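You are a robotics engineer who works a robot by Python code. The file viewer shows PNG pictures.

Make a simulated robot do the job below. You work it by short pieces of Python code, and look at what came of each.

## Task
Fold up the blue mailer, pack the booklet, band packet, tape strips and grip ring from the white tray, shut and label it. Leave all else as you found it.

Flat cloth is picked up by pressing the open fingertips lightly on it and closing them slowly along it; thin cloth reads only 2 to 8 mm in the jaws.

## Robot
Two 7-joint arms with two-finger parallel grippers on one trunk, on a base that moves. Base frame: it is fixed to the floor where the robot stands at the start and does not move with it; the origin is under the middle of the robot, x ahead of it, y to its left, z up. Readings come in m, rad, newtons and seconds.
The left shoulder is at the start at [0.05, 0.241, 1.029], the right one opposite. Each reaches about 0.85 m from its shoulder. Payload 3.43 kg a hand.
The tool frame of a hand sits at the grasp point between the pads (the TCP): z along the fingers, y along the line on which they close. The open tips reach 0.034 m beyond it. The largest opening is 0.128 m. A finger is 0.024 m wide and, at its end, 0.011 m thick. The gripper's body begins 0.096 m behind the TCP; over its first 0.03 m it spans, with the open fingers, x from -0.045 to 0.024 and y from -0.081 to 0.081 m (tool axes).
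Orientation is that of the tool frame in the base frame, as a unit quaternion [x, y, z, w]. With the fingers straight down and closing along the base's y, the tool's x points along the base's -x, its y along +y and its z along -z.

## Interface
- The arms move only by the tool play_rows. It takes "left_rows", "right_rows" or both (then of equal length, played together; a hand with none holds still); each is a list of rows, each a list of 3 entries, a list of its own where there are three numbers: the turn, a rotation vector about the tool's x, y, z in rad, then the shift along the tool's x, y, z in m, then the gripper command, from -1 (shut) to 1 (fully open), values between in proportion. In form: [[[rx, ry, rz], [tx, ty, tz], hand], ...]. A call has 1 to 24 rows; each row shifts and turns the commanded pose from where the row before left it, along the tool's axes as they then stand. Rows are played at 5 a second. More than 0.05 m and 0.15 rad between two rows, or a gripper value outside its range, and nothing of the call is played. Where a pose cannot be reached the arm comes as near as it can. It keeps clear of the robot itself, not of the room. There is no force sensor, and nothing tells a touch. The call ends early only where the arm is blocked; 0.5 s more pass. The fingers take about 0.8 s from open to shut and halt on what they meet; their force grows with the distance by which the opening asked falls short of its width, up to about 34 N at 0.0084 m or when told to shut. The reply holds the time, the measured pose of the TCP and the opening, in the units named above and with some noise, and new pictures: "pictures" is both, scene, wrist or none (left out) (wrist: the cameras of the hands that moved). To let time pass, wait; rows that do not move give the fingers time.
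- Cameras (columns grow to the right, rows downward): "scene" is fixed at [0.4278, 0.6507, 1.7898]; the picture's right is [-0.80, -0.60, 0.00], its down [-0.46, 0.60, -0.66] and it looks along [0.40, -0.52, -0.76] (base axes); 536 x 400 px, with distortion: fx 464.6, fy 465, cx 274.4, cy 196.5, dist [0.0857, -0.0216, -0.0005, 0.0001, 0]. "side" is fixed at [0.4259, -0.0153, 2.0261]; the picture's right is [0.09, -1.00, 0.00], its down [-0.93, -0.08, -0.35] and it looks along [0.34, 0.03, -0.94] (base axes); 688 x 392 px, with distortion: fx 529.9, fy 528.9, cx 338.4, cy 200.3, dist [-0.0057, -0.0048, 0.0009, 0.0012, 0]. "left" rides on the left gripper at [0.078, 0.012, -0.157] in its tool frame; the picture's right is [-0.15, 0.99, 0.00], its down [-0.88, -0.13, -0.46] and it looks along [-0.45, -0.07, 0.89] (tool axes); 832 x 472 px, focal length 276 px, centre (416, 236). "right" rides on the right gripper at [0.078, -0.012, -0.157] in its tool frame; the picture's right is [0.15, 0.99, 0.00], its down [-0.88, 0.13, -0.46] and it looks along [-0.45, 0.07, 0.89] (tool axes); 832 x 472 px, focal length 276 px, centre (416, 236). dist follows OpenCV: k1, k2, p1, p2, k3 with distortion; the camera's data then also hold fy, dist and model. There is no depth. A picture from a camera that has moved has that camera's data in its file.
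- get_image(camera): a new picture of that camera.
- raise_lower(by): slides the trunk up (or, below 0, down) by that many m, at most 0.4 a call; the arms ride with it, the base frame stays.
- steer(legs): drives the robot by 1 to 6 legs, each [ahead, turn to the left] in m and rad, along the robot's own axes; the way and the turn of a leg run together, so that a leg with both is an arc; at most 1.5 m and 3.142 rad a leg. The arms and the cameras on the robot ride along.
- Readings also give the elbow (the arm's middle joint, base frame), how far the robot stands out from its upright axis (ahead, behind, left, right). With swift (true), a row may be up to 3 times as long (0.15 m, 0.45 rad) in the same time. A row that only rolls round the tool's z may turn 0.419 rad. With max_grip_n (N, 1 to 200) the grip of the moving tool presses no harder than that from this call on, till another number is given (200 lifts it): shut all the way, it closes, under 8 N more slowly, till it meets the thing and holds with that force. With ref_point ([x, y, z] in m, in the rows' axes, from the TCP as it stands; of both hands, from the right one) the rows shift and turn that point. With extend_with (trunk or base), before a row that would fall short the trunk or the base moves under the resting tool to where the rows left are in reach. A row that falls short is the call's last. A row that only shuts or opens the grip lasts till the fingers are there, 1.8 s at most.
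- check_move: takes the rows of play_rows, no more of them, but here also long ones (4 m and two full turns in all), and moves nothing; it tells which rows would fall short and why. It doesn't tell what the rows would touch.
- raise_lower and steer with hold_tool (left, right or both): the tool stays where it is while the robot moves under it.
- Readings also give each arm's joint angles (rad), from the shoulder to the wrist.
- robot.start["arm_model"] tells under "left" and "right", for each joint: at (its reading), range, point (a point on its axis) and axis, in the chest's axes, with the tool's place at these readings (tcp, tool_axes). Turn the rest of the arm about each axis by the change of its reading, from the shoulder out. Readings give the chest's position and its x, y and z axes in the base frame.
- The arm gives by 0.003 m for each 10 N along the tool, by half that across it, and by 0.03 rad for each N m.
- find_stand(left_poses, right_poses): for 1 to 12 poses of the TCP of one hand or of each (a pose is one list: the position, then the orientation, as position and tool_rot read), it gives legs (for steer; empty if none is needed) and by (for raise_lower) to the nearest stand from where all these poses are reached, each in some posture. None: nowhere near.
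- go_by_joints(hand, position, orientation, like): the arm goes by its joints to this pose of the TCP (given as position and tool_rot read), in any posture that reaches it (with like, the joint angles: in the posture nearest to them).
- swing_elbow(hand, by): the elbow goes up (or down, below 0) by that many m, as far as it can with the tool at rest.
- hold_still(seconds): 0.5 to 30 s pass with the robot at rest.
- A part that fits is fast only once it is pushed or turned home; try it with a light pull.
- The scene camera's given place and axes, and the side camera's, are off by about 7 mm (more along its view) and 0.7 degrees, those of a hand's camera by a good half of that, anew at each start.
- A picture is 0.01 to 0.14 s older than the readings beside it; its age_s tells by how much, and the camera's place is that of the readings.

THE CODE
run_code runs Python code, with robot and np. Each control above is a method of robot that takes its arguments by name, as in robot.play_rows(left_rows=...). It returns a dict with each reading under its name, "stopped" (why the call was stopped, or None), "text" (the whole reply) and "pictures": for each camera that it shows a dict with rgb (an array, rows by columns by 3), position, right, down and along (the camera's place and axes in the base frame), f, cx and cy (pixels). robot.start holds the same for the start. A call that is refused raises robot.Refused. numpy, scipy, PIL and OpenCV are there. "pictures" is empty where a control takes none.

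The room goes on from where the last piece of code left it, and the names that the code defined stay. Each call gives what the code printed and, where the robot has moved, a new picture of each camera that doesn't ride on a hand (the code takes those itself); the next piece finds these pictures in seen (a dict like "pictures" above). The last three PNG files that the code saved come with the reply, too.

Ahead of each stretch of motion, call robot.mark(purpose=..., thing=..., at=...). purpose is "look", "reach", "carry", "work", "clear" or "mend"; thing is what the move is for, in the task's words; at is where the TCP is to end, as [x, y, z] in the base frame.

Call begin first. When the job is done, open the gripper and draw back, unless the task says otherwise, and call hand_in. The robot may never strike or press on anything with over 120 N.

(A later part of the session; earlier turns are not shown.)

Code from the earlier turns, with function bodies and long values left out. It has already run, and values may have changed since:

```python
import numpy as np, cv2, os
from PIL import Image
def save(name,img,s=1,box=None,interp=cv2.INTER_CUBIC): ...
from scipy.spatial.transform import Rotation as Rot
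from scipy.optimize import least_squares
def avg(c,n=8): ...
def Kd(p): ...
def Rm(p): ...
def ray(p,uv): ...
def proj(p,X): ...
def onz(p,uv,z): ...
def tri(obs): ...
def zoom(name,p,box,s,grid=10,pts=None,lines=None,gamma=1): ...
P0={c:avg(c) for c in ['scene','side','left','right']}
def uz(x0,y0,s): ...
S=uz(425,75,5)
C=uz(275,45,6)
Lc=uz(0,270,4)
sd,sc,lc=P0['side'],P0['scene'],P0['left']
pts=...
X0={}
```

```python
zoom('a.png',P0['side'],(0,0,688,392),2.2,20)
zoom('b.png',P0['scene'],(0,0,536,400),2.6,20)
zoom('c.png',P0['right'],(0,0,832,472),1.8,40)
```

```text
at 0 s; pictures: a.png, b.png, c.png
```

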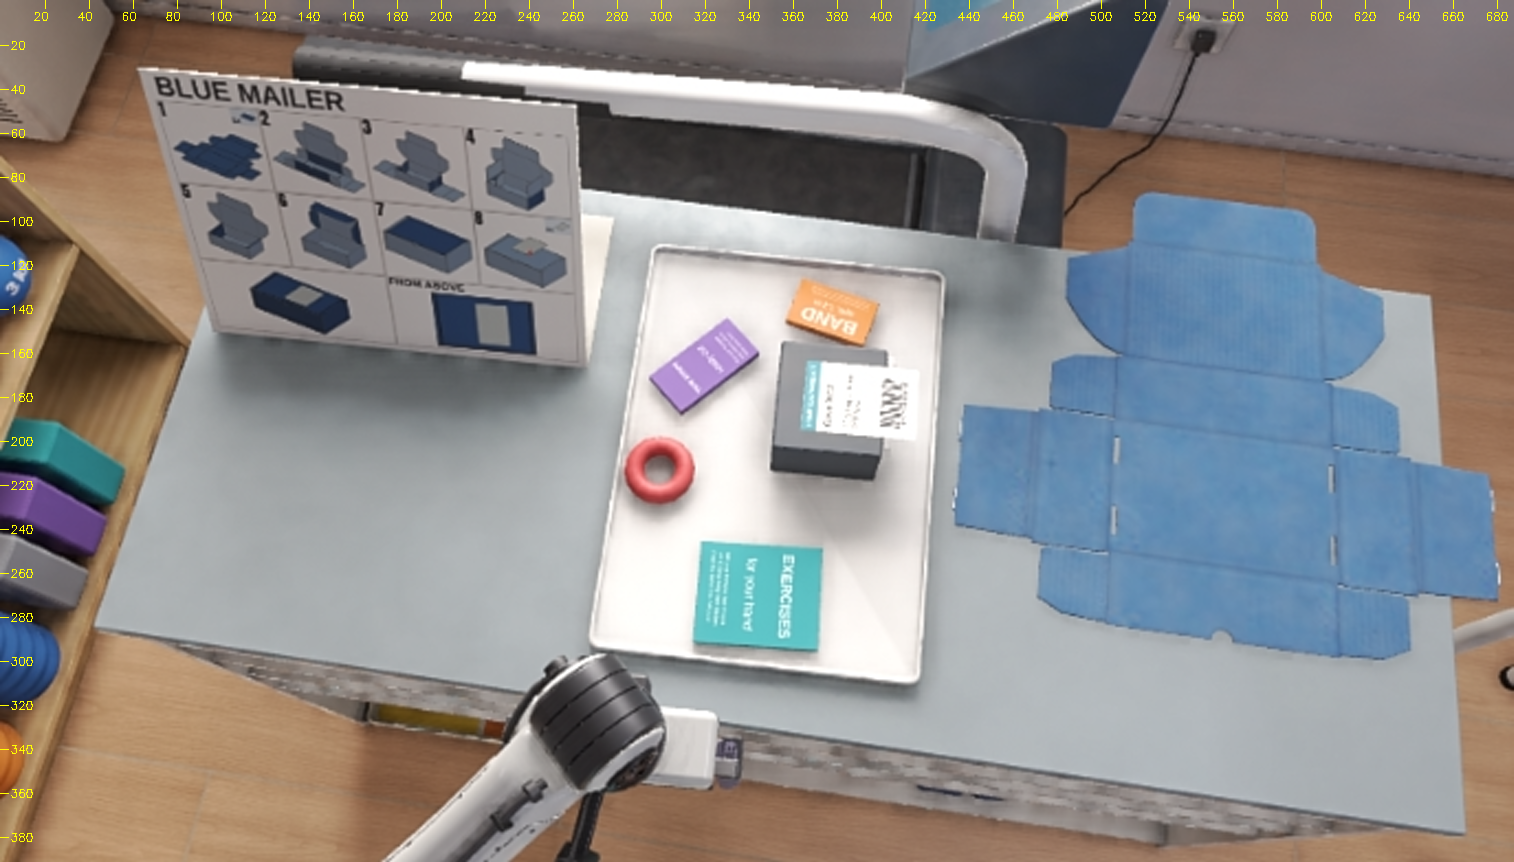

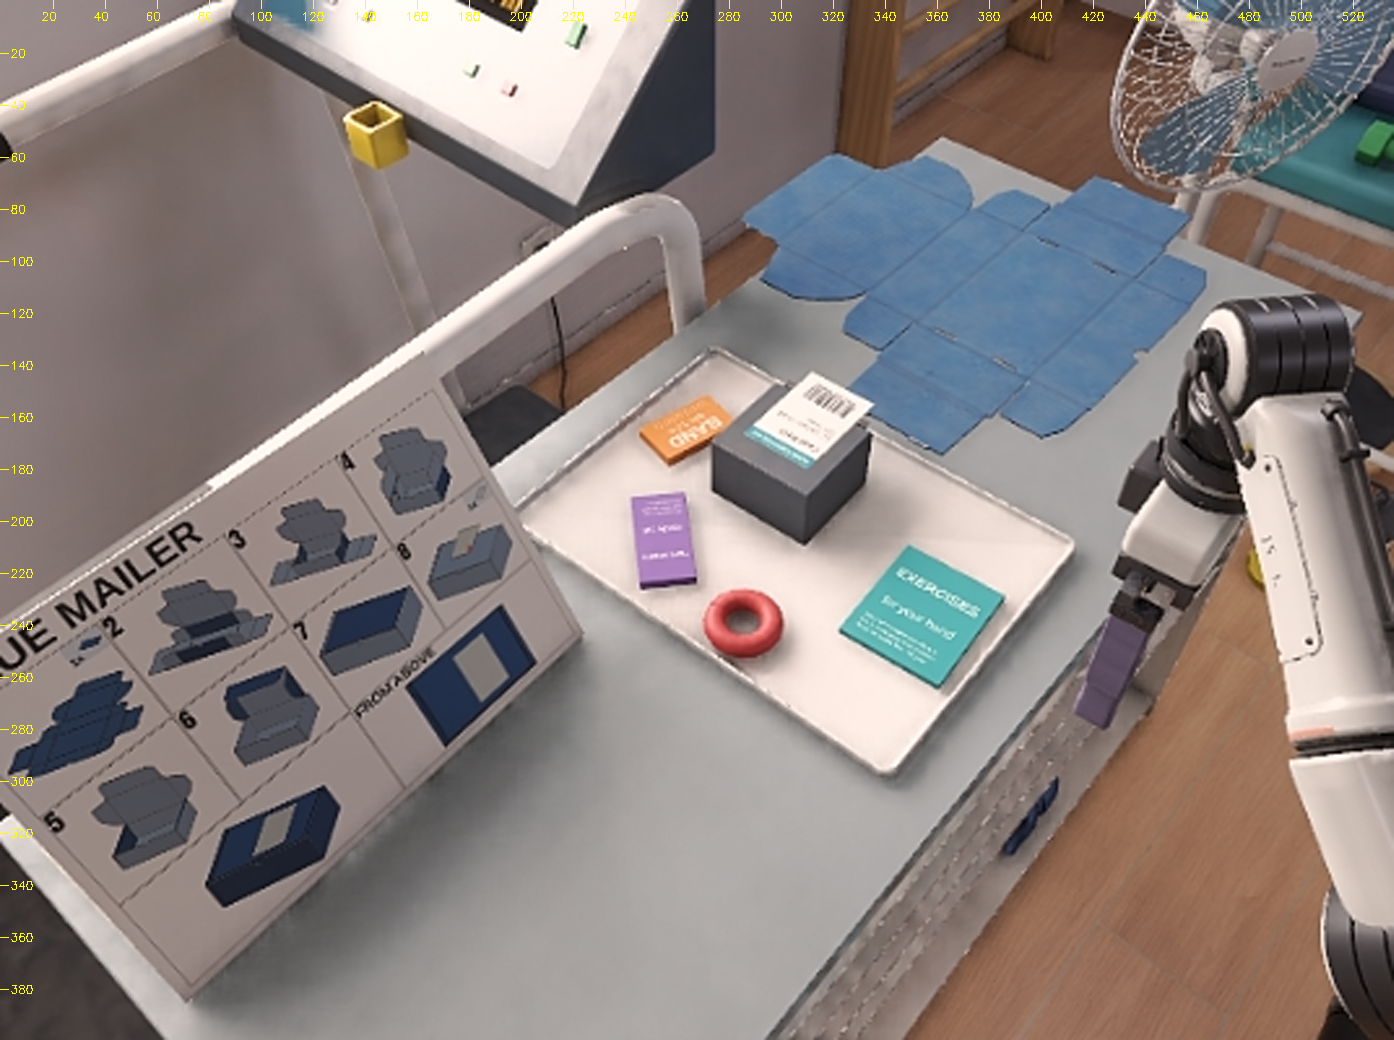

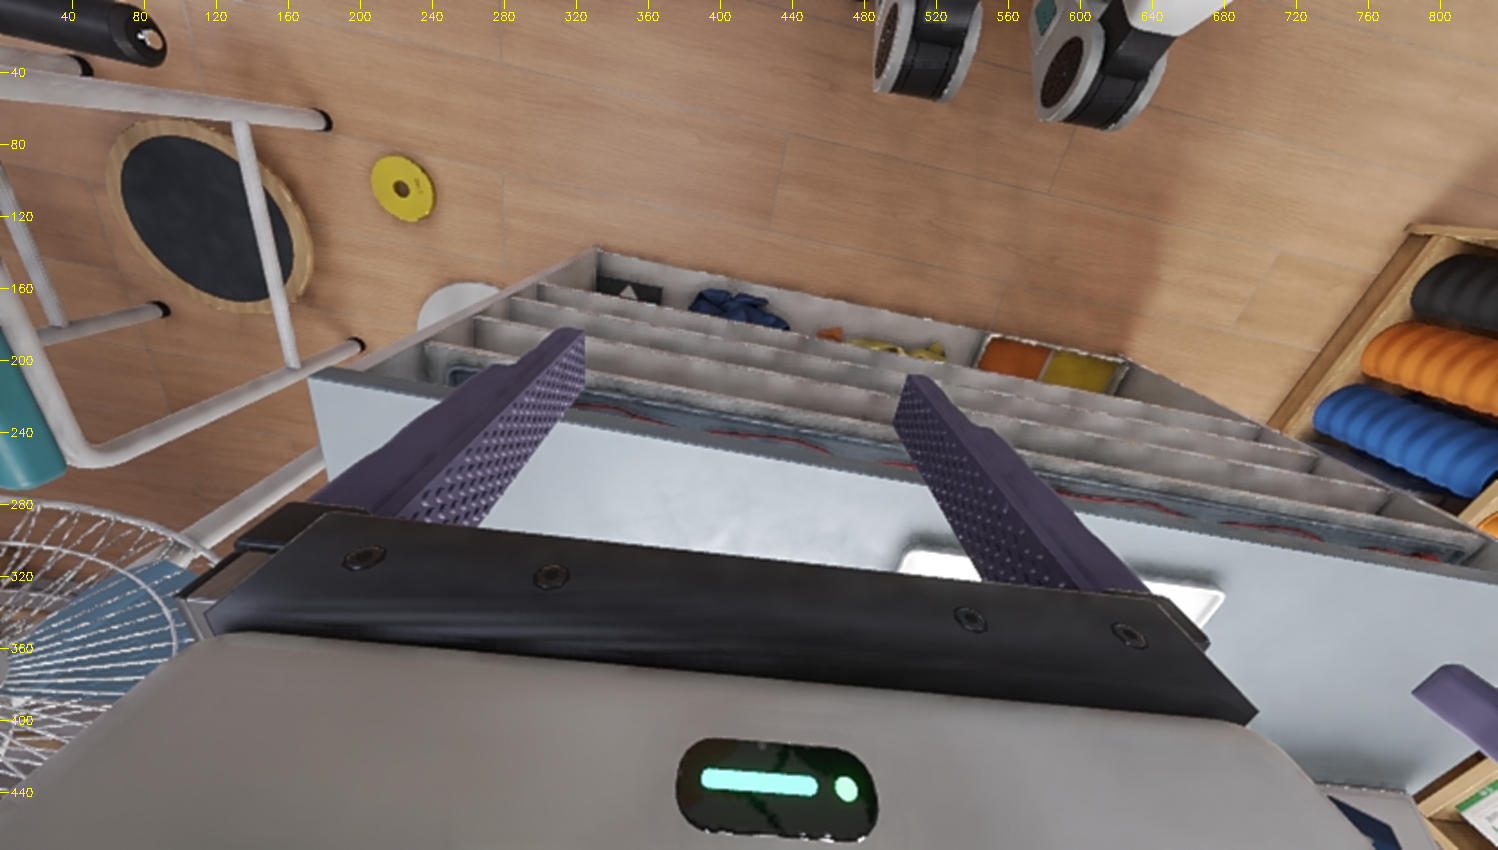

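```python
rc=P0['right']
CAMS=['scene','side','left','right']
for c in CAMS: P0[c]['name']=c
OBS={}  # name -> list of (pic, uv, sigma)
def ob(n,p,uv,s=0.6): OBS.setdefault(n,[]).append((p,np.array(uv,float),s))
for k,(a,b,c) in pts.items():
    ob(k,sd,S(*a)); ob(k,sc,C(*b))
    if c: ob(k,lc,Lc(*c),0.9)
S2=uz(255,100,4.5);C2=uz(190,125,5);L2=uz(280,180,5)
S3=uz(0,0,2.2);C3=uz(0,0,2.6);R3=uz(0,0,1.8);L3=uz(0,0,1.6)
for k,a,b,c in [('bk_FL',(272,862),(665,587),(678,342)),('bk_FR',(525,879),(855,692),(310,395)),('bk_BR',(536,671),(983,523),(391,635)),('bk_BL',(287,657),(797,423),(725,589))]:
    pass
# booklet: side picture up=+x, right=-y
bk={'bk_FL':((272,862),(855,692),(678,342)),'bk_FR':((525,879),(983,523),(310,395)),'bk_BR':((536,671),(797,423),(391,635)),'bk_BL':((287,657),(665,587),(725,589))}
for k,(a,b,c) in bk.items(): ob(k,sd,S2(*a));ob(k,sc,C2(*b));ob(k,lc,L2(*c),0.8)
oth={'blk_FL':((432,463),(601,324)),'blk_FR':((655,480),(727,208)),'blk_BL':((453,249),(421,222)),'blk_FLb':((429,511),(597,423)),
'lab_BL':((505,288),(480,207)),'lab_FL':((490,431),(605,276)),'lab_FR':((725,450),(733,153)),'lab_BR':((733,305),(612,89)),
'tp_1':((181,323),(281,495)),'tp_2':((246,390),(389,484)),'tp_3':((405,269),(367,321)),'tp_4':((340,201),(263,331)),
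'bd_1':((461,202),(337,261)),'bd_2':((496,120),(280,205)),'bd_3':((653,170),(410,135)),'ring':((202,510),(480,571))}
for k,(a,b) in oth.items(): ob(k,sd,S2(*a));ob(k,sc,C2(*b))
ob('tFR',sd,S3(1464,833));ob('tFR',sc,C3(1361,314));ob('tFR',rc,R3(308,377),1.0)
ob('tFL',sd,S3(96,626));ob('tFL',lc,L3(1312,273),1.5)
ob('brd_R',sd,S3(585,366));ob('brd_R',sc,C3(583,636))
ob('brd_L',sd,S3(213,331));ob('brd_L',sc,C3(188,1000))
ob('brd_TR',sd,S3(577,104));ob('brd_TR',sc,C3(424,352),2)
ob('trayFL',sd,S2(65,868),1);ob('trayFL',sc,C2(753,862),1);ob('trayFL',lc,L2(990,277),1.2);ob('trayFL',rc,R3(1222,594),1.5)
ob('trayFR',sd,S2(728,944),1);ob('trayFR',sc,C2(1114,421),1);ob('trayFR',rc,R3(908,553),1.5)
ob('cabR',rc,R3(597,248),1.5);ob('cabR',lc,L3(389,245),1.5);ob('cabR',sd,S3(1165,845),3)
ob('cabL',rc,R3(1125,354),2);ob('cabL',lc,L3(891,199),1.5)
ob('disc',rc,R3(401,188),1);ob('disc',lc,L3(234,244),1)
FIX={}
# left fingertip (inner face corners) seen by left camera and scene camera
def tcpT(r,h): return np.array(r[h+'_position']),Rot.from_quat(r[h+'_tool_rot']).as_matrix()
pl,Rl=np.array([0.5015,0.0819,1.1061]),np.diag([-1,1,-1.])
for sx,sy,uv in [(1,-1,(226,184)),(-1,-1,(267,318)),(1,1,(1097,62)),(-1,1,(1096,208))]:
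    X=pl+Rl@np.array([sx*.012,sy*.064,.034]); print('tip',L2(*uv),proj(lc,X))
for sx,uv in [(1,(1183,775)),(-1,(1115,745))]:
    X=pl+Rl@np.array([sx*.012,.075,.034]); print('tip scene',C2(*uv),proj(sc,X))
CORR={c:np.zeros(6) for c in CAMS}
def corr(p,x=None):
    x=CORR[p['name']] if x is None else x
    R=Rm(p); R2=Rot.from_rotvec(x[:3]).as_matrix()@R
    q=dict(p); q['position']=np.array(p['position'])+R.T@x[3:]; q['right'],q['down'],q['along']=R2; return q
PLANE=[k for k in pts if k!='tabcorner']
def BA(extra=None,verbose=True):
    names=list(OBS); 
    x0=np.concatenate([CORR[c] for c in CAMS]+[[0.862]]+[tri([(corr(p),uv) for p,uv,s in OBS[n]])[0] for n in names])
    def f(x):
        cc={c:x[6*i:6*i+6] for i,c in enumerate(CAMS)}; zt=x[24]; Xs=dict(zip(names,x[25:].reshape(-1,3)))
        r=[]; cache={}
        for n in names:
            for p,uv,s in OBS[n]:
                if id(p) not in cache: cache[id(p)]=corr(p,cc[p['name']])
                r+=list((proj(cache[id(p)],Xs[n])[0]-uv)/s)
            if n in PLANE: r.append((Xs[n][2]-zt-0.003)/0.004)
            if n in('tabcorner','tFR','tFL'): r.append((Xs[n][2]-zt)/0.001)
            if n in('cabR','cabL'): r.append((Xs[n][2])/0.01)
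        for n,(p,uv,X,s) in FIX.items(): r+=list((proj(corr(p,cc[p['name']]),X)[0]-uv)/s)
        for c in CAMS:
            k=1 if c in('scene','side') else .55
            r+=list(cc[c][:3]/(0.008*k))+list(cc[c][3:]/(np.array([.005,.005,.009])*k))
        return np.array(r)
    s=least_squares(f,x0,loss='soft_l1',x_scale=0.01)
    x=s.x
    for i,c in enumerate(CAMS): CORR[c]=x[6*i:6*i+6]
    Xs=dict(zip(names,x[25:].reshape(-1,3)))
    if verbose:
        print('cost',s.cost,'table z',x[24]); print(CORR)
        for n in names: print(f'{n:11s}',Xs[n],[float(np.linalg.norm(proj(corr(p),Xs[n])[0]-uv).round(1)) for p,uv,s in OBS[n]])
    return Xs,x[24]
for i,(sx,uv) in enumerate([(1,(1183,775)),(-1,(1115,745))]):
    FIX['ts%d'%i]=(sc,np.array(C2(*uv)),pl+Rl@np.array([sx*.012,.073,.034]),1.5)
XS,ZT=BA()
```

```text
tip (324.8, 216.4) [[326.035  208.6402]]
tip (333.0, 243.2) [[335.0951 237.1766]]
tip (499.0, 192.0) [[501.0246 183.8086]]
tip (498.8, 221.2) [[501.2594 214.8159]]
tip scene (426.2, 279.6) [[415.885  278.7253]]
tip scene (412.6, 273.6) [[403.2993 271.5162]]
cost 22.600015020404523 table z 0.856841100324094
{'scene': array([-0.0045,  0.0093,  0.0072, -0.0072,  0.002 ,  0.0029]), 'side': array([-0.0057,  0.006 , -0.0012,  0.0008, -0.0021, -0.0022]), 'left': array([-0.002 , -0.001 , -0.0001,  0.0002, -0.0026, -0.0016]), 'right': array([-0.0002,  0.0016, -0.0026, -0.0001,  0.0005,  0.0027])}
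BL          [ 0.925  -0.3647  0.8593] [0.5, 0.6]
BR          [ 0.91   -0.5967  0.8597] [0.4, 0.1, 1.2]
FL          [ 0.7734 -0.3549  0.8614] [0.1, 0.2]
FR          [ 0.7602 -0.5879  0.8601] [0.4, 0.4, 0.4]
sLB         [ 0.8875 -0.366   0.8604] [0.0, 0.1]
sLF         [ 0.8083 -0.3607  0.8609] [0.1, 0.1]
sRB         [ 0.8742 -0.5905  0.8608] [0.1, 0.2, 0.2]
sRF         [ 0.7952 -0.5858  0.8608] [0.2, 0.4, 0.3]
tabcorner   [ 1.1052 -0.7227  0.8569] [0.1, 0.2]
frontwallL  [ 0.6982 -0.3511  0.8604] [0.1, 0.5, 0.5]
frontwallR  [ 0.6859 -0.5826  0.8594] [0.2, 0.4, 0.2]
notch       [ 0.7011 -0.466   0.8603] [0.2, 0.8, 0.7]
FearL_tip   [ 0.7198 -0.2819  0.8595] [0.2, 0.3]
FearR_tip   [ 0.6983 -0.6539  0.8591] [0.2, 0.2, 0.1]
innerL_F    [ 0.7896 -0.1968  0.8601] [0.0, 0.0]
innerR_F    [ 0.7571 -0.748   0.8589] [0.3, 0.4, 0.0]
innerR_B    [ 0.8932 -0.7563  0.8601] [0.0, 0.2, 0.2]
outerL_F    [ 0.7774 -0.2761  0.86  ] [0.2, 0.3]
outerL_B    [ 0.9275 -0.2839  0.8644] [0.4, 1.0]
outerR_B    [ 0.9065 -0.677   0.858 ] [0.1, 0.2]
BearL       [ 0.9315 -0.2958  0.861 ] [0.1, 0.2]
BearR       [ 0.9102 -0.6653  0.8589] [0.2, 0.4, 0.2]
lidL        [ 1.0014 -0.3781  0.8586] [0.3, 0.4]
lidR        [ 0.9877 -0.5928  0.8609] [0.1, 0.1]
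lidTL       [ 1.1416 -0.3875  0.8586] [0.2, 0.4]
lidTR       [ 1.1297 -0.5991  0.8604] [0.7, 1.3]
wingL       [ 1.1181 -0.3173  0.8588] [0.2, 0.2]
wingR       [ 1.0969 -0.6672  0.8593] [0.3, 0.4]
bk_FL       [0.6431 0.0615 0.8689] [0.1, 0.1, 0.2]
bk_FR       [ 0.6449 -0.0624  0.8689] [0.4, 0.4, 0.2]
bk_BR       [ 0.7502 -0.061   0.8687] [0.2, 0.2, 0.0]
bk_BL       [0.747  0.0642 0.8679] [0.2, 0.5, 0.5]
blk_FL      [ 0.8327 -0.0009  0.9396] [0.7, 0.6]
blk_FR      [ 0.8323 -0.1101  0.9353] [0.4, 0.4]
blk_BL      [ 0.9472 -0.0025  0.9395] [0.0, 0.1]
blk_FLb     [ 0.8318 -0.0006  0.8659] [0.1, 0.1]
lab_BL      [ 0.9291 -0.03    0.9387] [0.4, 0.4]
lab_FL      [ 0.8504 -0.028   0.9404] [0.2, 0.2]
lab_FR      [ 0.8499 -0.143   0.9386] [0.2, 0.2]
lab_BR      [ 0.9275 -0.1441  0.9398] [0.1, 0.2]
tp_1        [0.9248 0.1386 0.8733] [0.5, 0.5]
tp_2        [0.8883 0.1    0.8728] [0.0, 0.0]
tp_3        [0.9639 0.0228 0.8751] [0.0, 0.0]
tp_4        [1.0026 0.0612 0.8741] [0.3, 0.3]
bd_1        [ 1.0071 -0.004   0.8718] [0.2, 0.2]
bd_2        [ 1.0601 -0.0193  0.8698] [0.1, 0.1]
bd_3        [ 1.0358 -0.1061  0.8718] [0.0, 0.0]
ring        [0.82   0.1154 0.8735] [0.0, 0.0]
tFR         [ 0.5259 -0.6866  0.8566] [0.1, 0.4, 0.2]
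tFL         [0.6081 0.6721 0.8568] [0.1, 0.4]
brd_R       [0.9357 0.2119 0.86  ] [0.5, 0.5]
brd_L       [0.9446 0.6321 0.8625] [0.2, 0.2]
brd_TR      [1.0877 0.2046 1.1234] [0.1, 1.1]
trayFL      [0.633  0.1637 0.868 ] [1.0, 0.3, 0.8, 0.6]
trayFR      [ 0.6235 -0.1613  0.8686] [0.4, 0.3, 0.6]
cabR        [ 0.5379 -0.6881  0.004 ] [0.8, 1.4, 1.0]
cabL        [ 0.6169  0.6737 -0.0006] [1.8, 0.7]
disc        [ 0.4728 -1.1185  0.0028] [0.2, 0.3]
at 0 s; pictures: none, as the robot has not moved
```

```python
sdc,scc,lcc,rcc=[corr(P0[c]) for c in ['side','scene','left','right']]
print('hub',tri([(scc,C3(1290,62)),(rcc,R3(-8,672))]))
# rim circle fit
rim=[(scc,C3(*a)) for a in [(1140,5),(1118,70),(1112,130),(1135,175),(1190,190),(1260,170),(1330,110),(1390,35)]]
rim+=[(rcc,R3(*a)) for a in [(0,500),(70,502),(150,522),(215,560)]]
rim+=[(lcc,L3(*a)) for a in [(0,537),(50,550),(80,600),(68,660),(10,720)]]
def f(x):
    c=x[:3];n=np.array([np.cos(x[3])*np.cos(x[4]),np.sin(x[3])*np.cos(x[4]),np.sin(x[4])]);r=[]
    for p,uv in rim:
        v=ray(p,uv);o=p['position'];t=(c-o)@n/(v@n);r.append(np.linalg.norm(o+t*v-c)-x[5])
    return r
s=least_squares(f,[0.75,-0.9,1.1,1.8,0,0.2]);print(s.x,s.fun)
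# rectified board
def rect(p,O,U,V,w,h,ppm):
    a,b=np.meshgrid(np.arange(int(w*ppm))/ppm,np.arange(int(h*ppm))/ppm)
    X=O+a[...,None]*U+b[...,None]*V
    uv=proj(p,X.reshape(-1,3)).reshape(a.shape+(2,)).astype(np.float32)
    return cv2.remap(p['rgb'],uv[...,0],uv[...,1],cv2.INTER_CUBIC)
U=XS['brd_R']-XS['brd_L'];w=np.linalg.norm(U);U/=w
V=XS['brd_R']-XS['brd_TR'];V-=U*(V@U);h=np.linalg.norm(V);V/=h
O=XS['brd_L']-V*h
save('a.png',rect(sdc,O,U,V,w,h+.01,3000));save('b.png',rect(scc,O,U,V,w,h+.01,3000))
zoom('c.png',P0['left'],(640,330,832,472),5,20)
```

```text
hub (array([ 0.7429, -0.8799,  0.9946]), [5.1, 19.8])
[ 0.7974 -0.9561  0.9992  2.6122  0.045   0.2195] [ 0.0012 -0.0033 -0.     -0.0004 -0.0017  0.0052 -0.004   0.0013 -0.0018  0.0032  0.0006 -0.0051 -0.0015  0.0026 -0.0005  0.0064 -0.0021]
at 0 s; pictures: a.png, b.png, c.png
```

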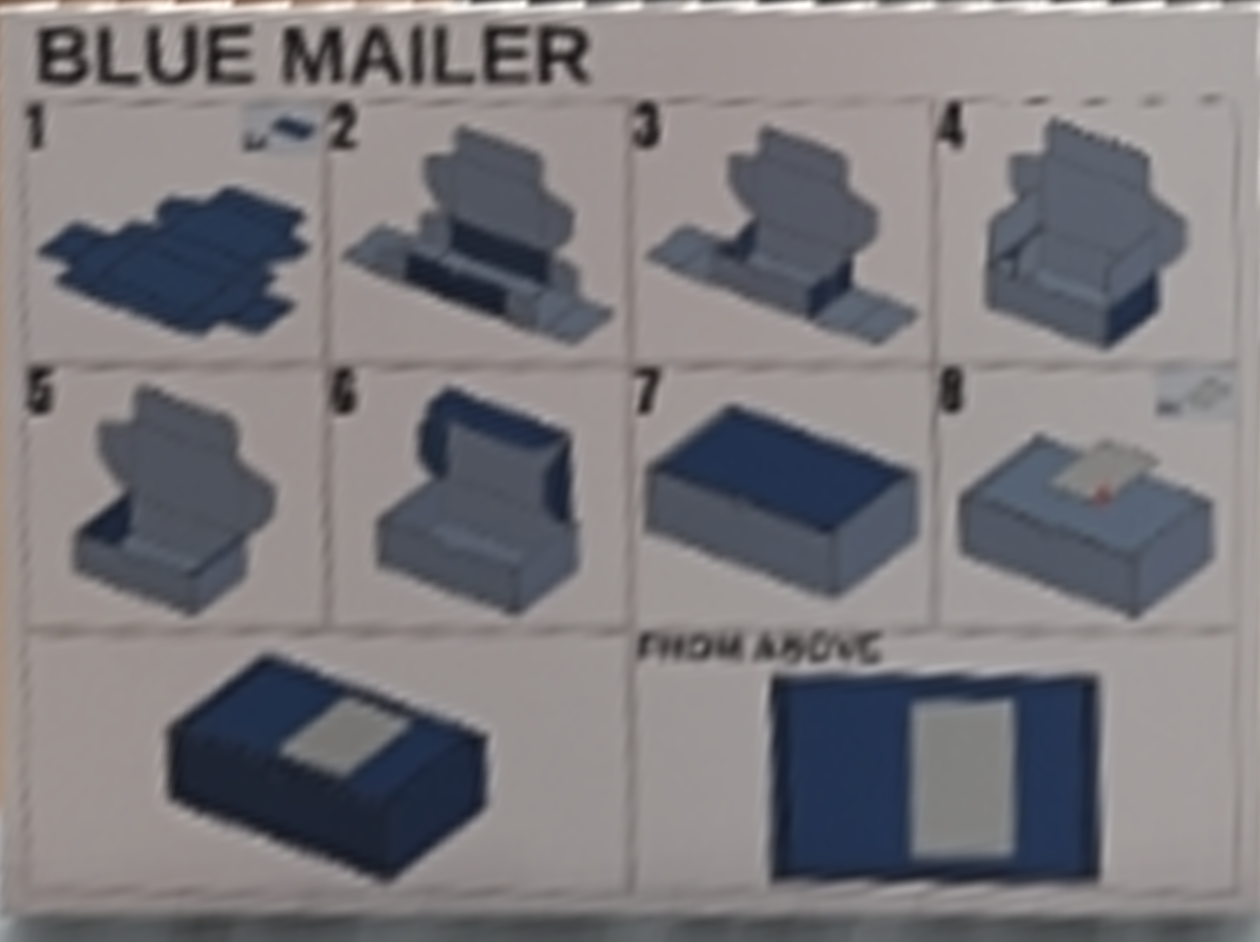

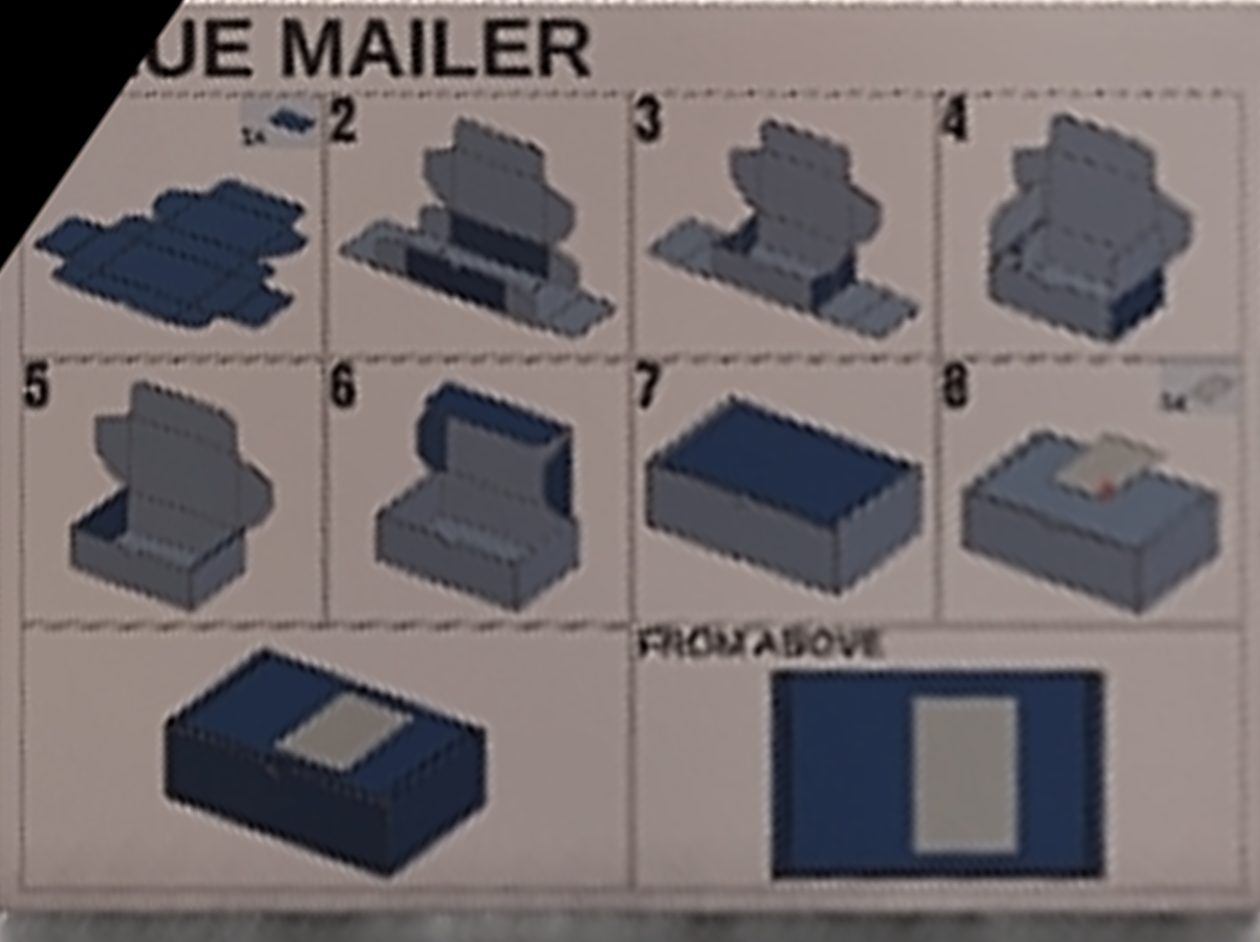

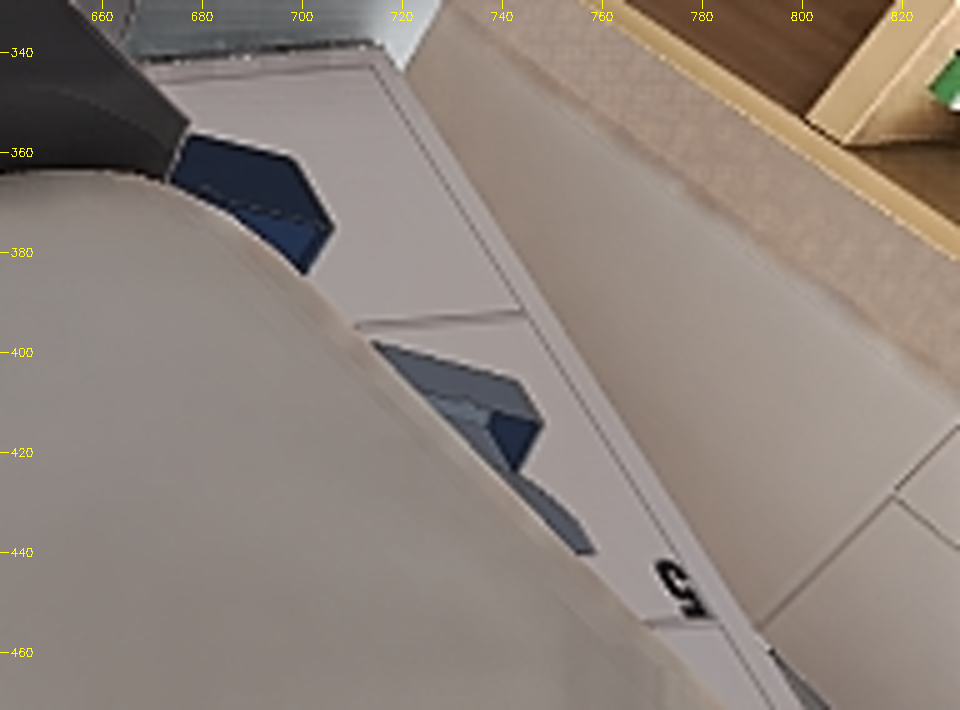

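```python
AM=robot.start['arm_model']
def fk(h,q,full=False):
    m=AM[h]; R=np.eye(3); t=np.zeros(3); P_=[];A_=[]
    for i in range(7):
        a=np.array(m['axis'][i]);a=a/np.linalg.norm(a);p=np.array(m['point'][i])
        P_.append(R@p+t);A_.append(R@a)
        Ri=Rot.from_rotvec(a*(q[i]-m['at'][i])).as_matrix()
        t=t+R@(p-Ri@p);R=R@Ri
    x=R@np.array(m['tcp'])+t; Rt=R@np.array(m['tool_axes']).T
    return (x,Rt,np.array(P_),np.array(A_)) if full else (x,Rt)
for h in AM:
    x,Rt,P_,A_=fk(h,np.zeros(7),True);print(h,x,'\n',Rt,'\n',P_,'\n',A_)
    print(np.linalg.norm(P_[3]-P_[1]),np.linalg.norm(P_[5]-P_[3]),np.linalg.norm(x-P_[5]))
# wheels
for uv in [(875,85),(945,100),(1040,120),(1110,130),(1165,60)]: print('wheel',onz(rcc,R3(*uv),0.07))
print('handle',tri([(rcc,R3(150,40)),(lcc,L3(3,190))]))
for uv in [(325,122),(358,346),(165,311),(88,67)]: print('feet',onz(rcc,R3(*uv),0.0))
# table frame
TO=np.array([XS['tFR'][0],XS['tFR'][1],ZT]); d=XS['tFL']-XS['tFR']; TH=np.arctan2(d[1],d[0])-np.pi/2
RT=Rot.from_euler('z',TH).as_matrix(); print('TH',TH)
toT=lambda X:(np.array(X)-TO)@RT
frT=lambda x:TO+np.array(x)@RT.T
def ortho(p,z,box=(-0.15,0.7,-0.1,0.95),ppm=1500,org=None,R=None):
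    org=TO if org is None else org; R=RT if R is None else R
    u0,u1,v0,v1=box
    O=org+R@np.array([u1,v1,z]); im=rect(p,O,-R[:,1],-R[:,0],v1-v0,u1-u0,ppm).copy()
    st=0.05 if max(u1-u0,v1-v0)>0.45 else 0.02
    for u in np.arange(np.ceil(u0/st)*st,u1,st):
        y=int((u1-u)*ppm);cv2.line(im,(0,y),(10,y),(255,255,0),1);cv2.putText(im,'%.2f'%u,(12,y+4),0,.4,(255,255,0),1)
    for v in np.arange(np.ceil(v0/st)*st,v1,st):
        x=int((v1-v)*ppm);cv2.line(im,(x,0),(x,10),(255,255,0),1);cv2.putText(im,'%.2f'%v,(x-15,22),0,.4,(255,255,0),1)
    return im
save('a.png',ortho(sdc,0.003,(0.1,0.7,-0.08,0.55),2000))
for n in XS: print(n,toT(XS[n]))
```

```text
left [ 0.0499  0.2412 -0.846 ] 
 [[-1.      0.      0.0001]
 [ 0.      1.      0.0001]
 [-0.0001  0.0001 -1.    ]] 
 [[ 0.05    0.1767  0.    ]
 [ 0.05    0.2411  0.    ]
 [ 0.05    0.2412 -0.093 ]
 [ 0.0699  0.2412 -0.31  ]
 [ 0.0499  0.2412 -0.406 ]
 [ 0.0499  0.2412 -0.61  ]
 [ 0.0499  0.2412 -0.665 ]] 
 [[ 0.     -1.      0.    ]
 [ 1.      0.     -0.0001]
 [ 0.0001  0.      1.    ]
 [-0.0001 -1.      0.    ]
 [-0.      0.      1.    ]
 [-0.0001 -1.     -0.0001]
 [-0.0001 -0.0001  1.    ]]
0.31064003089121134 0.300710706934439 0.23600001996043224
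right [ 0.05   -0.2411 -0.846 ] 
 [[-1.     -0.0002 -0.    ]
 [-0.0002  1.      0.    ]
 [ 0.      0.     -1.    ]] 
 [[ 0.05   -0.1768  0.    ]
 [ 0.05   -0.2412  0.    ]
 [ 0.05   -0.2412 -0.0929]
 [ 0.07   -0.2412 -0.31  ]
 [ 0.05   -0.2412 -0.406 ]
 [ 0.0501 -0.2412 -0.61  ]
 [ 0.0501 -0.2412 -0.665 ]] 
 [[ 0.     -1.      0.    ]
 [-1.      0.      0.0001]
 [-0.      0.     -1.    ]
 [-0.     -1.     -0.    ]
 [-0.0001  0.     -1.    ]
 [ 0.0001 -1.     -0.0001]
 [-0.      0.     -1.    ]]
0.3106443209933103 0.300696541666675 0.23599998633310412
wheel [ 0.147  -0.1345  0.07  ]
wheel [0.1512 0.008  0.07  ]
wheel [0.1565 0.2065 0.07  ]
wheel [0.1527 0.353  0.07  ]
wheel [0.0293 0.4027 0.07  ]
handle (array([ 0.2789, -1.3923,  0.1797]), [0.2, 0.1])
feet [ 0.3664 -1.2582  0.    ]
feet [ 0.8699 -1.2937  0.    ]
feet [ 0.8444 -1.7498  0.    ]
feet [ 0.3352 -1.7116  0.    ]
TH -0.060474667578178654
BL [0.379  0.3455 0.0024]
BR [0.378  0.1129 0.0029]
FL [0.227  0.3461 0.0046]
FR [0.228  0.1127 0.0033]
sLB [0.3416 0.3419 0.0036]
sLF [0.2622 0.3423 0.0041]
sRB [0.3419 0.117  0.004 ]
sRF [0.2628 0.1169 0.0039]
tabcorner [ 0.5805 -0.0011  0.0001]
frontwallL [0.1518 0.3453 0.0036]
frontwallR [0.1535 0.1134 0.0026]
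notch [0.1616 0.2308 0.0035]
FearL_tip [0.1691 0.4156 0.0027]
FearR_tip [0.1702 0.0431 0.0023]
innerL_F [0.2337 0.5049 0.0033]
innerR_F [ 0.2345 -0.0473  0.002 ]
innerR_B [ 0.3709 -0.0474  0.0032]
outerL_F [0.2263 0.425  0.0031]
outerL_B [0.3765 0.4262 0.0075]
outerR_B [0.3794 0.0326 0.0012]
BearL [0.3812 0.4146 0.0042]
BearR [0.3824 0.0444 0.002 ]
lidL [0.4561 0.3366 0.0017]
lidR [0.4553 0.1215 0.0041]
lidTL [0.5965 0.3357 0.0018]
lidTR [0.5975 0.1239 0.0035]
wingL [0.5689 0.4045 0.0019]
wingR [0.5688 0.0539 0.0025]
bk_FL [0.0718 0.7538 0.0121]
bk_FR [0.0811 0.6302 0.012 ]
bk_BR [0.1861 0.638  0.0119]
bk_BL [0.1754 0.7628 0.011 ]
blk_FL [0.2648 0.7029 0.0827]
blk_FR [0.271  0.594  0.0784]
blk_BL [0.3792 0.7083 0.0827]
blk_FLb [0.264  0.7032 0.0091]
lab_BL [0.3628 0.6797 0.0819]
lab_FL [0.2841 0.677  0.0836]
lab_FR [0.2906 0.5621 0.0818]
lab_BR [0.3681 0.5658 0.083 ]
tp_1 [0.3483 0.8477 0.0164]
tp_2 [0.3143 0.8071 0.016 ]
tp_3 [0.3944 0.7346 0.0183]
tp_4 [0.4306 0.7753 0.0173]
bd_1 [0.4391 0.7104 0.0149]
bd_2 [0.4929 0.6984 0.0129]
bd_3 [0.4739 0.6102 0.015 ]
ring [0.2451 0.8183 0.0167]
tFR [ 0.      0.     -0.0002]
tFL [ 0.      1.3612 -0.0001]
brd_R [0.3548 0.9216 0.0032]
brd_L [0.3382 1.3416 0.0056]
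brd_TR [0.5069 0.9235 0.2666]
trayFL [0.0556 0.8553 0.0112]
trayFR [0.0657 0.5302 0.0117]
cabR [ 0.0121 -0.0008 -0.8528]
cabL [ 0.0086  1.3633 -0.8574]
disc [-0.0269 -0.4344 -0.854 ]
at 0 s; pictures: a.png
```

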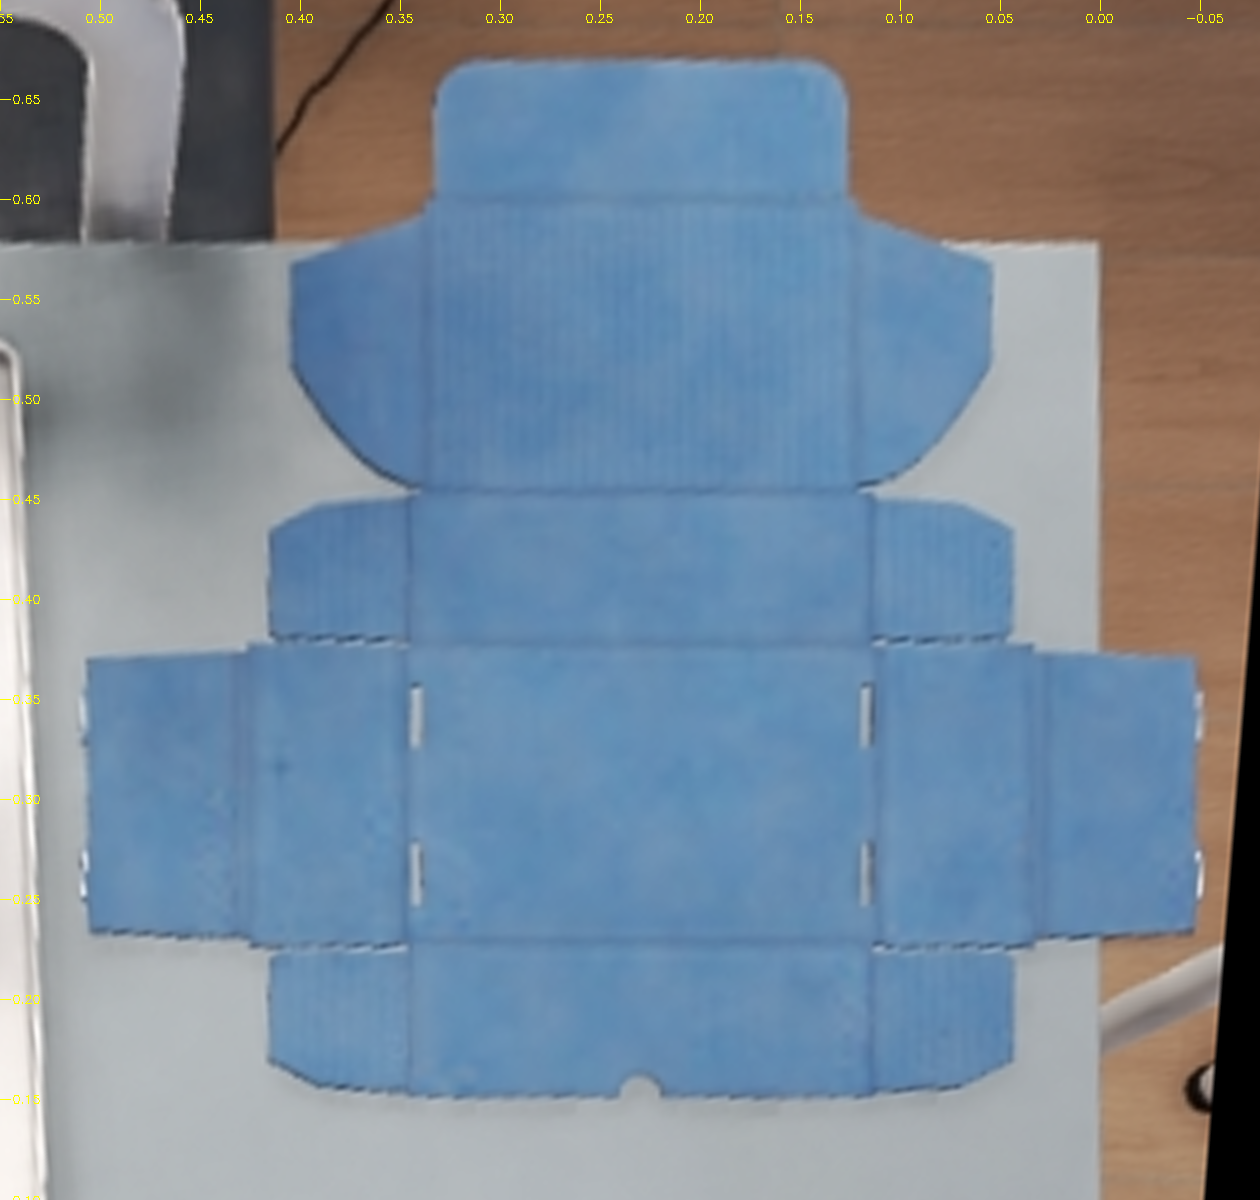

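```python
import time
from scipy.spatial.transform import Slerp
nrm=lambda v:np.array(v,float)/np.linalg.norm(v)
def ori(z,x):
    z=nrm(z);x=np.array(x,float);x=nrm(x-z*(x@z));return np.array([x,np.cross(z,x),z]).T
rad=np.radians
def tilt(fwd,left=0,yaw=0):
    "fingers down, then pointing forward by fwd and to the left by left (deg); camera on the robot's side, turned by yaw about the fingers"
    R=Rot.from_euler('x',rad(left)).as_matrix()@Rot.from_euler('y',-rad(fwd)).as_matrix()@np.diag([-1,1,-1.])
    return R@Rot.from_euler('z',-rad(yaw)).as_matrix()
def state(n=1):
    rs=[robot.get_image(camera='scene') for i in range(n)]
    return rs
r=robot.get_image(camera='scene'); print(r.keys()); print(r['text'])
def rel(p0,R0,p1,R1,g):
    return [Rot.from_matrix(R0.T@R1).as_rotvec().tolist(),(R0.T@(p1-p0)).tolist(),float(g)]
pr,Rr=tcpT(robot.start,'right')
r=robot.check_move(right_rows=[rel(pr,Rr,pr+[0,0,-.1],tilt(45),1),[[0,0,0],[0,0,0.6],1]]);print(r)
```

```text
dict_keys(['stopped', 'text', 'taken', 'pictures'])
taken
{'stopped': None, 'text': 'right hand would fall short: row 2 (row 2: joint 7 at its end (1 is at the shoulder); short by 0.093 m and 0.0 rad; no clear posture reaches the last pose from here; it does with the base 0.1 m ahead and 0.0 to the left and the trunk moved by -0.15; with extend_with the robot looks for a place from which the rows are in reach)', 'right hand would fall short': 'row 2 (row 2: joint 7 at its end (1 is at the shoulder); short by 0.093 m and 0.0 rad; no clear posture reaches the last pose from here; it does with the base 0.1 m ahead and 0.0 to the left and the trunk moved by -0.15; with extend_with the robot looks for a place from which the rows are in reach)', 'pictures': {}}
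at 0 s; pictures: scene, side
```

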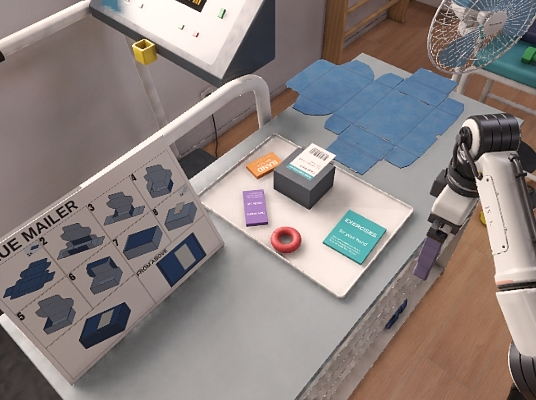

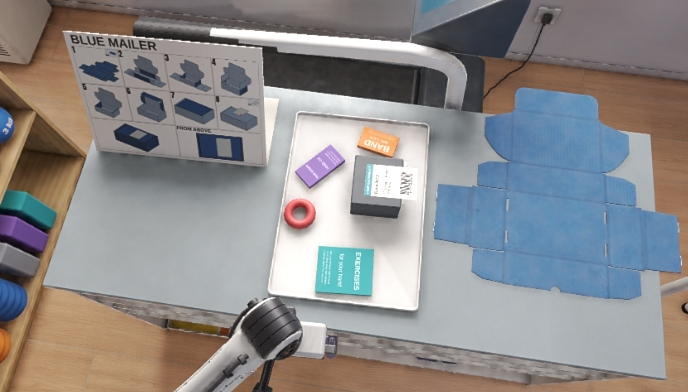

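```python
def Rz(a): c,s=np.cos(a),np.sin(a); return np.array([[c,-s,0],[s,c,0],[0,0,1.]])
def Ry(a): c,s=np.cos(a),np.sin(a); return np.array([[c,0,s],[0,1,0],[-s,0,c]])
def Rx(a): c,s=np.cos(a),np.sin(a); return np.array([[1,0,0],[0,c,-s],[0,s,c]])
LIM=np.array(AM['left']['range'])
def fk2(h,q):
    sg=1 if h=='left' else -1
    S_=np.array([0.05,0.2412*sg,0]); R=Ry(-q[0])@Rx(sg*q[1])@Rz(q[2])
    E=S_+R@[0.02,0,-0.31]; R4=R@Ry(-q[3]); W=E+R4@[-0.02,0,-0.30]
    R7=R4@Rz(sg*q[4])@Ry(-q[5])@Rz(sg*q[6]) if h=='left' else None
    return S_,E,W
def ikall(h,p,R,nsw=72):
    "all solutions (chest frame) on a grid of swivel angles"
    sg=1 if h=='left' else -1
    S_=np.array([0.05,0.2412*sg,0]);W=p-0.236*R[:,2];d=W-S_;D=np.linalg.norm(d)
    a=np.hypot(.02,.31);b=np.hypot(.02,.30);off=np.arctan2(.02,.31)+np.arctan2(.02,.30)
    c=(D*D-a*a-b*b)/(2*a*b)
    if abs(c)>1: return np.zeros((0,7))
    q4=np.arccos(c)+off
    if not LIM[3,0]<q4<LIM[3,1]: return np.zeros((0,7))
    w0=np.array([0.02,0,-0.31])+Ry(-q4)@[-0.02,0,-0.30]
    R0=Rot.align_vectors([d],[w0])[0].as_matrix()
    Rs=Rot.from_rotvec(np.linspace(0,2*np.pi,nsw,endpoint=False)[:,None]*d/D).as_matrix()@R0
    e=Rot.from_matrix(Rs).as_euler('YXZ')
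    Rw=np.transpose(Rs@Ry(-q4),(0,2,1))@(R@np.diag([-1,1,-1.]))
    w=Rot.from_matrix(Rw).as_euler('ZYZ')
    out=[]
    wrap=lambda x:(x+np.pi)%(2*np.pi)-np.pi
    for E in (e,np.c_[e[:,0]+np.pi,np.pi-e[:,1],e[:,2]+np.pi]):
        for Wq in (w,np.c_[w[:,0]+np.pi,-w[:,1],w[:,2]+np.pi]):
            q=np.c_[-E[:,0],sg*E[:,1],sg*E[:,2],np.full(nsw,q4),sg*Wq[:,0],-Wq[:,1],sg*Wq[:,2]]
            q=wrap(q); q[:,0]=np.where(q[:,0]<-2.2,q[:,0]+2*np.pi,q[:,0]); out.append(q)
    q=np.vstack(out); return q[np.all((q>LIM[:,0])&(q<LIM[:,1]),1)]
import warnings; warnings.filterwarnings('ignore')
for h in AM:
    x,R=fk(h,AM[h]['at']); Q=ikall(h,x,R); i=np.argmin(np.abs(Q-AM[h]['at']).sum(1)); print(Q[i],AM[h]['at'],fk(h,Q[0])[0]-x)
def interp(wps,dp=0.04,dr=0.14):
    out=[]
    for (p0,R0,g0),(p1,R1,g1) in zip(wps[:-1],wps[1:]):
        rv=Rot.from_matrix(R0.T@R1).as_rotvec()
        n=max(1,int(np.ceil(max(np.linalg.norm(p1-p0)/dp,np.linalg.norm(rv)/dr)-1e-9)))
        for k in range(1,n+1):
            t=k/n; out.append((p0+(p1-p0)*t,R0@Rot.from_rotvec(rv*t).as_matrix(),g0+(g1-g0)*t))
    return out
def dp_path(h,path,chest,q0=None,maxstep=0.5):
    "path in table frame; chest=(u,v,z above table[,heading])"
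    Rc=Rz(chest[3]) if len(chest)>3 else np.eye(3)
    Qs=[];
    for i,(p,R,g) in enumerate(path):
        Q=ikall(h,Rc.T@(p-np.array(chest[:3])),Rc.T@R)
        if len(Q)==0: return None,('unreach',i)
        Qs.append(Q)
    pen=lambda Q:(0.02/(np.minimum(Q-LIM[:,0],LIM[:,1]-Q)+0.03)).sum(1)*0.3
    cost=pen(Qs[0])+(0 if q0 is None else 5*np.abs(Qs[0]-q0).sum(1)); bk=[]
    for i in range(1,len(Qs)):
        D=np.abs(Qs[i][:,None]-Qs[i-1][None]); C=(D**2).sum(2)*3+1e3*(D.max(2)>maxstep)+cost[None]
        bk.append(C.argmin(1)); cost=C.min(1)+pen(Qs[i])
    j=cost.argmin(); tot=cost[j]; out=[Qs[-1][j]]
    for i in range(len(bk)-1,-1,-1): j=bk[i][j]; out.append(Qs[i][j])
    return np.array(out[::-1]),tot
tip=lambda P,R,g=-1:(np.array(P,float)-0.034*R[:,2],R,g)
uc,vc=0.04,0.2293
def about(p,R,c,axis,ang):
    Q=Rot.from_rotvec(nrm(axis)*ang).as_matrix(); return np.array(c)+Q@(p-np.array(c)),Q@R
def rightseq(camside,yaw,camup,chest):
    p0=np.array(chest[:3])+[0.4025,-0.3444,0.048]
    Rp=Rz(rad(yaw))@ori([1,0,0],[0,camside,0]); P=tip([-0.006,vc-0.04,0.001],Rp)
    w=[(p0,tilt(0),1),P]
    for a in list(range(10,121,10))+list(range(110,-1,-10)):
        w.append(about(P[0],P[1],[uc+.0745,0,0],[0,1,0],rad(a))+(-1,))
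    w.append(tip([uc-0.05,vc-.07,0.055],Ry(rad(45))@Rp))
    k=180 if camup else 0
    R1=tilt(20,35,k);R2=tilt(20,0,k)
    w+=[tip([uc-0.1,vc-.165,0.045],R1),tip([uc+0.1,vc-.165,0.045],R1),tip([uc,vc-.3,-0.02],R1),tip([uc,vc-.12,0.13],R2),tip([uc,vc-.1,0.03],R2)]
    return [w[0]]+interp(w)
for ch in [(-0.36,0.33,0.17),(-0.36,0.33,0.3),(-0.42,0.33,0.3),(-0.42,0.33,0.17),(-0.36,0.40,0.3),(-0.30,0.36,0.3)]:
  for cs in (1,-1):
    for cu in (0,1):
        Q,t=dp_path('right',rightseq(cs,15,cu,ch),ch,np.array(AM['right']['at']))
        print(ch,cs,cu,t)
```

```text
[ 2.2167  0.1342 -1.6642  0.8509  2.0768 -1.9798  0.793 ] [2.18376, 0.13596, -1.58598, 0.8505, 2.01044, -2.0101, 0.80948] [-0.     -0.0001 -0.0001]
[-0.2809  2.3699  0.617   1.545  -0.8019  1.7508 -2.7257] [-0.30631, 2.3459, 0.66672, 1.54462, -0.82868, 1.77343, -2.70421] [ 0. -0. -0.]
(-0.36, 0.33, 0.17) 1 0 ('unreach', 8)
(-0.36, 0.33, 0.17) 1 1 ('unreach', 8)
(-0.36, 0.33, 0.17) -1 0 ('unreach', 7)
(-0.36, 0.33, 0.17) -1 1 ('unreach', 7)
(-0.36, 0.33, 0.3) 1 0 ('unreach', 7)
(-0.36, 0.33, 0.3) 1 1 ('unreach', 7)
(-0.36, 0.33, 0.3) -1 0 ('unreach', 7)
(-0.36, 0.33, 0.3) -1 1 ('unreach', 7)
(-0.42, 0.33, 0.3) 1 0 ('unreach', 8)
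(-0.42, 0.33, 0.3) 1 1 ('unreach', 8)
(-0.42, 0.33, 0.3) -1 0 ('unreach', 7)
(-0.42, 0.33, 0.3) -1 1 ('unreach', 7)
(-0.42, 0.33, 0.17) 1 0 ('unreach', 8)
(-0.42, 0.33, 0.17) 1 1 ('unreach', 8)
(-0.42, 0.33, 0.17) -1 0 ('unreach', 8)
(-0.42, 0.33, 0.17) -1 1 ('unreach', 8)
(-0.36, 0.4, 0.3) 1 0 ('unreach', 8)
(-0.36, 0.4, 0.3) 1 1 ('unreach', 8)
(-0.36, 0.4, 0.3) -1 0 ('unreach', 7)
(-0.36, 0.4, 0.3) -1 1 ('unreach', 7)
(-0.3, 0.36, 0.3) 1 0 ('unreach', 7)
(-0.3, 0.36, 0.3) 1 1 ('unreach', 7)
(-0.3, 0.36, 0.3) -1 0 ('unreach', 6)
(-0.3, 0.36, 0.3) -1 1 ('unreach', 6)
at 0 s; pictures: none, as the robot has not moved
```

```python
for ch in [(-0.36,0.33,0.37),(-0.42,0.33,0.37),(-0.42,0.33,0.27),(-0.48,0.36,0.37),(-0.48,0.36,0.27),(-0.48,0.36,0.17),(-0.42,0.42,0.3),(-0.5,0.42,0.2)]:
  for cs in (1,-1):
    s=rightseq(cs,15,0,ch)
    n=[len(ikall('right',p-np.array(ch),R)) for p,R,g in s]
    print(ch,cs,''.join('.' if k==0 else str(min(9,k//5+1)) for k in n))
```

```text
(-0.36, 0.33, 0.37) 1 8999999....99999999.......999999998899.998899999999.......99999999.........99999999999999999999999
(-0.36, 0.33, 0.37) -1 888999........99999999.......999999998899.998899999999.......99999999..............999999999999999999999999
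(-0.42, 0.33, 0.37) 1 89999999...9999999999669999999999999.....999999999999966999999999996...999999999999999999999999999
(-0.42, 0.33, 0.37) -1 8989999......99999999999779999999999999.....999999999999977999999999997......999999999999999999999999999999
(-0.42, 0.33, 0.27) 1 89999999.....9999.......999999998899.....998899999999.......9999..........999999999999999999999999
(-0.42, 0.33, 0.27) -1 8988999........99999.......999999998899.....998899999999.......9999.............999999999999999999999999999
(-0.48, 0.36, 0.37) 1 8999999999999999999987999999999999.........9999999999997899999999999999999999999999999999999999999
(-0.48, 0.36, 0.37) -1 89899999....9999999999997999999999999.........9999999999997999999999999999999999999999999999999999999999999
(-0.48, 0.36, 0.27) 1 8999999999999999999799999999999999.........99999999999999799999999..999999999999999999999999999999
(-0.48, 0.36, 0.27) -1 89899999.......9999999799999999999999.........99999999999999799999999..999999999999999999999999999999999999
(-0.48, 0.36, 0.17) 1 8999999999....9......999999999999...........999999999999......9.....999999999999999999999999999999
(-0.48, 0.36, 0.17) -1 888899999........9......999999999999...........999999999999......9.....999988778999999999999999999999999999
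(-0.42, 0.42, 0.3) 1 899999999..9999999......999999999999.....999999999999......999999.....9999999999999999999999999999
(-0.42, 0.42, 0.3) -1 8989899........999999......999999999999.....999999999999......999999.......99999999999999999999999999999999
(-0.5, 0.42, 0.2) 1 899999999999999999.99999999999999...........99999999999999.999999999999999999999999999999999999999
(-0.5, 0.42, 0.2) -1 888999999.......99999.99999999999999...........99999999999999.999999999999999999999999999999999999999999999
at 0 s; pictures: none, as the robot has not moved
```

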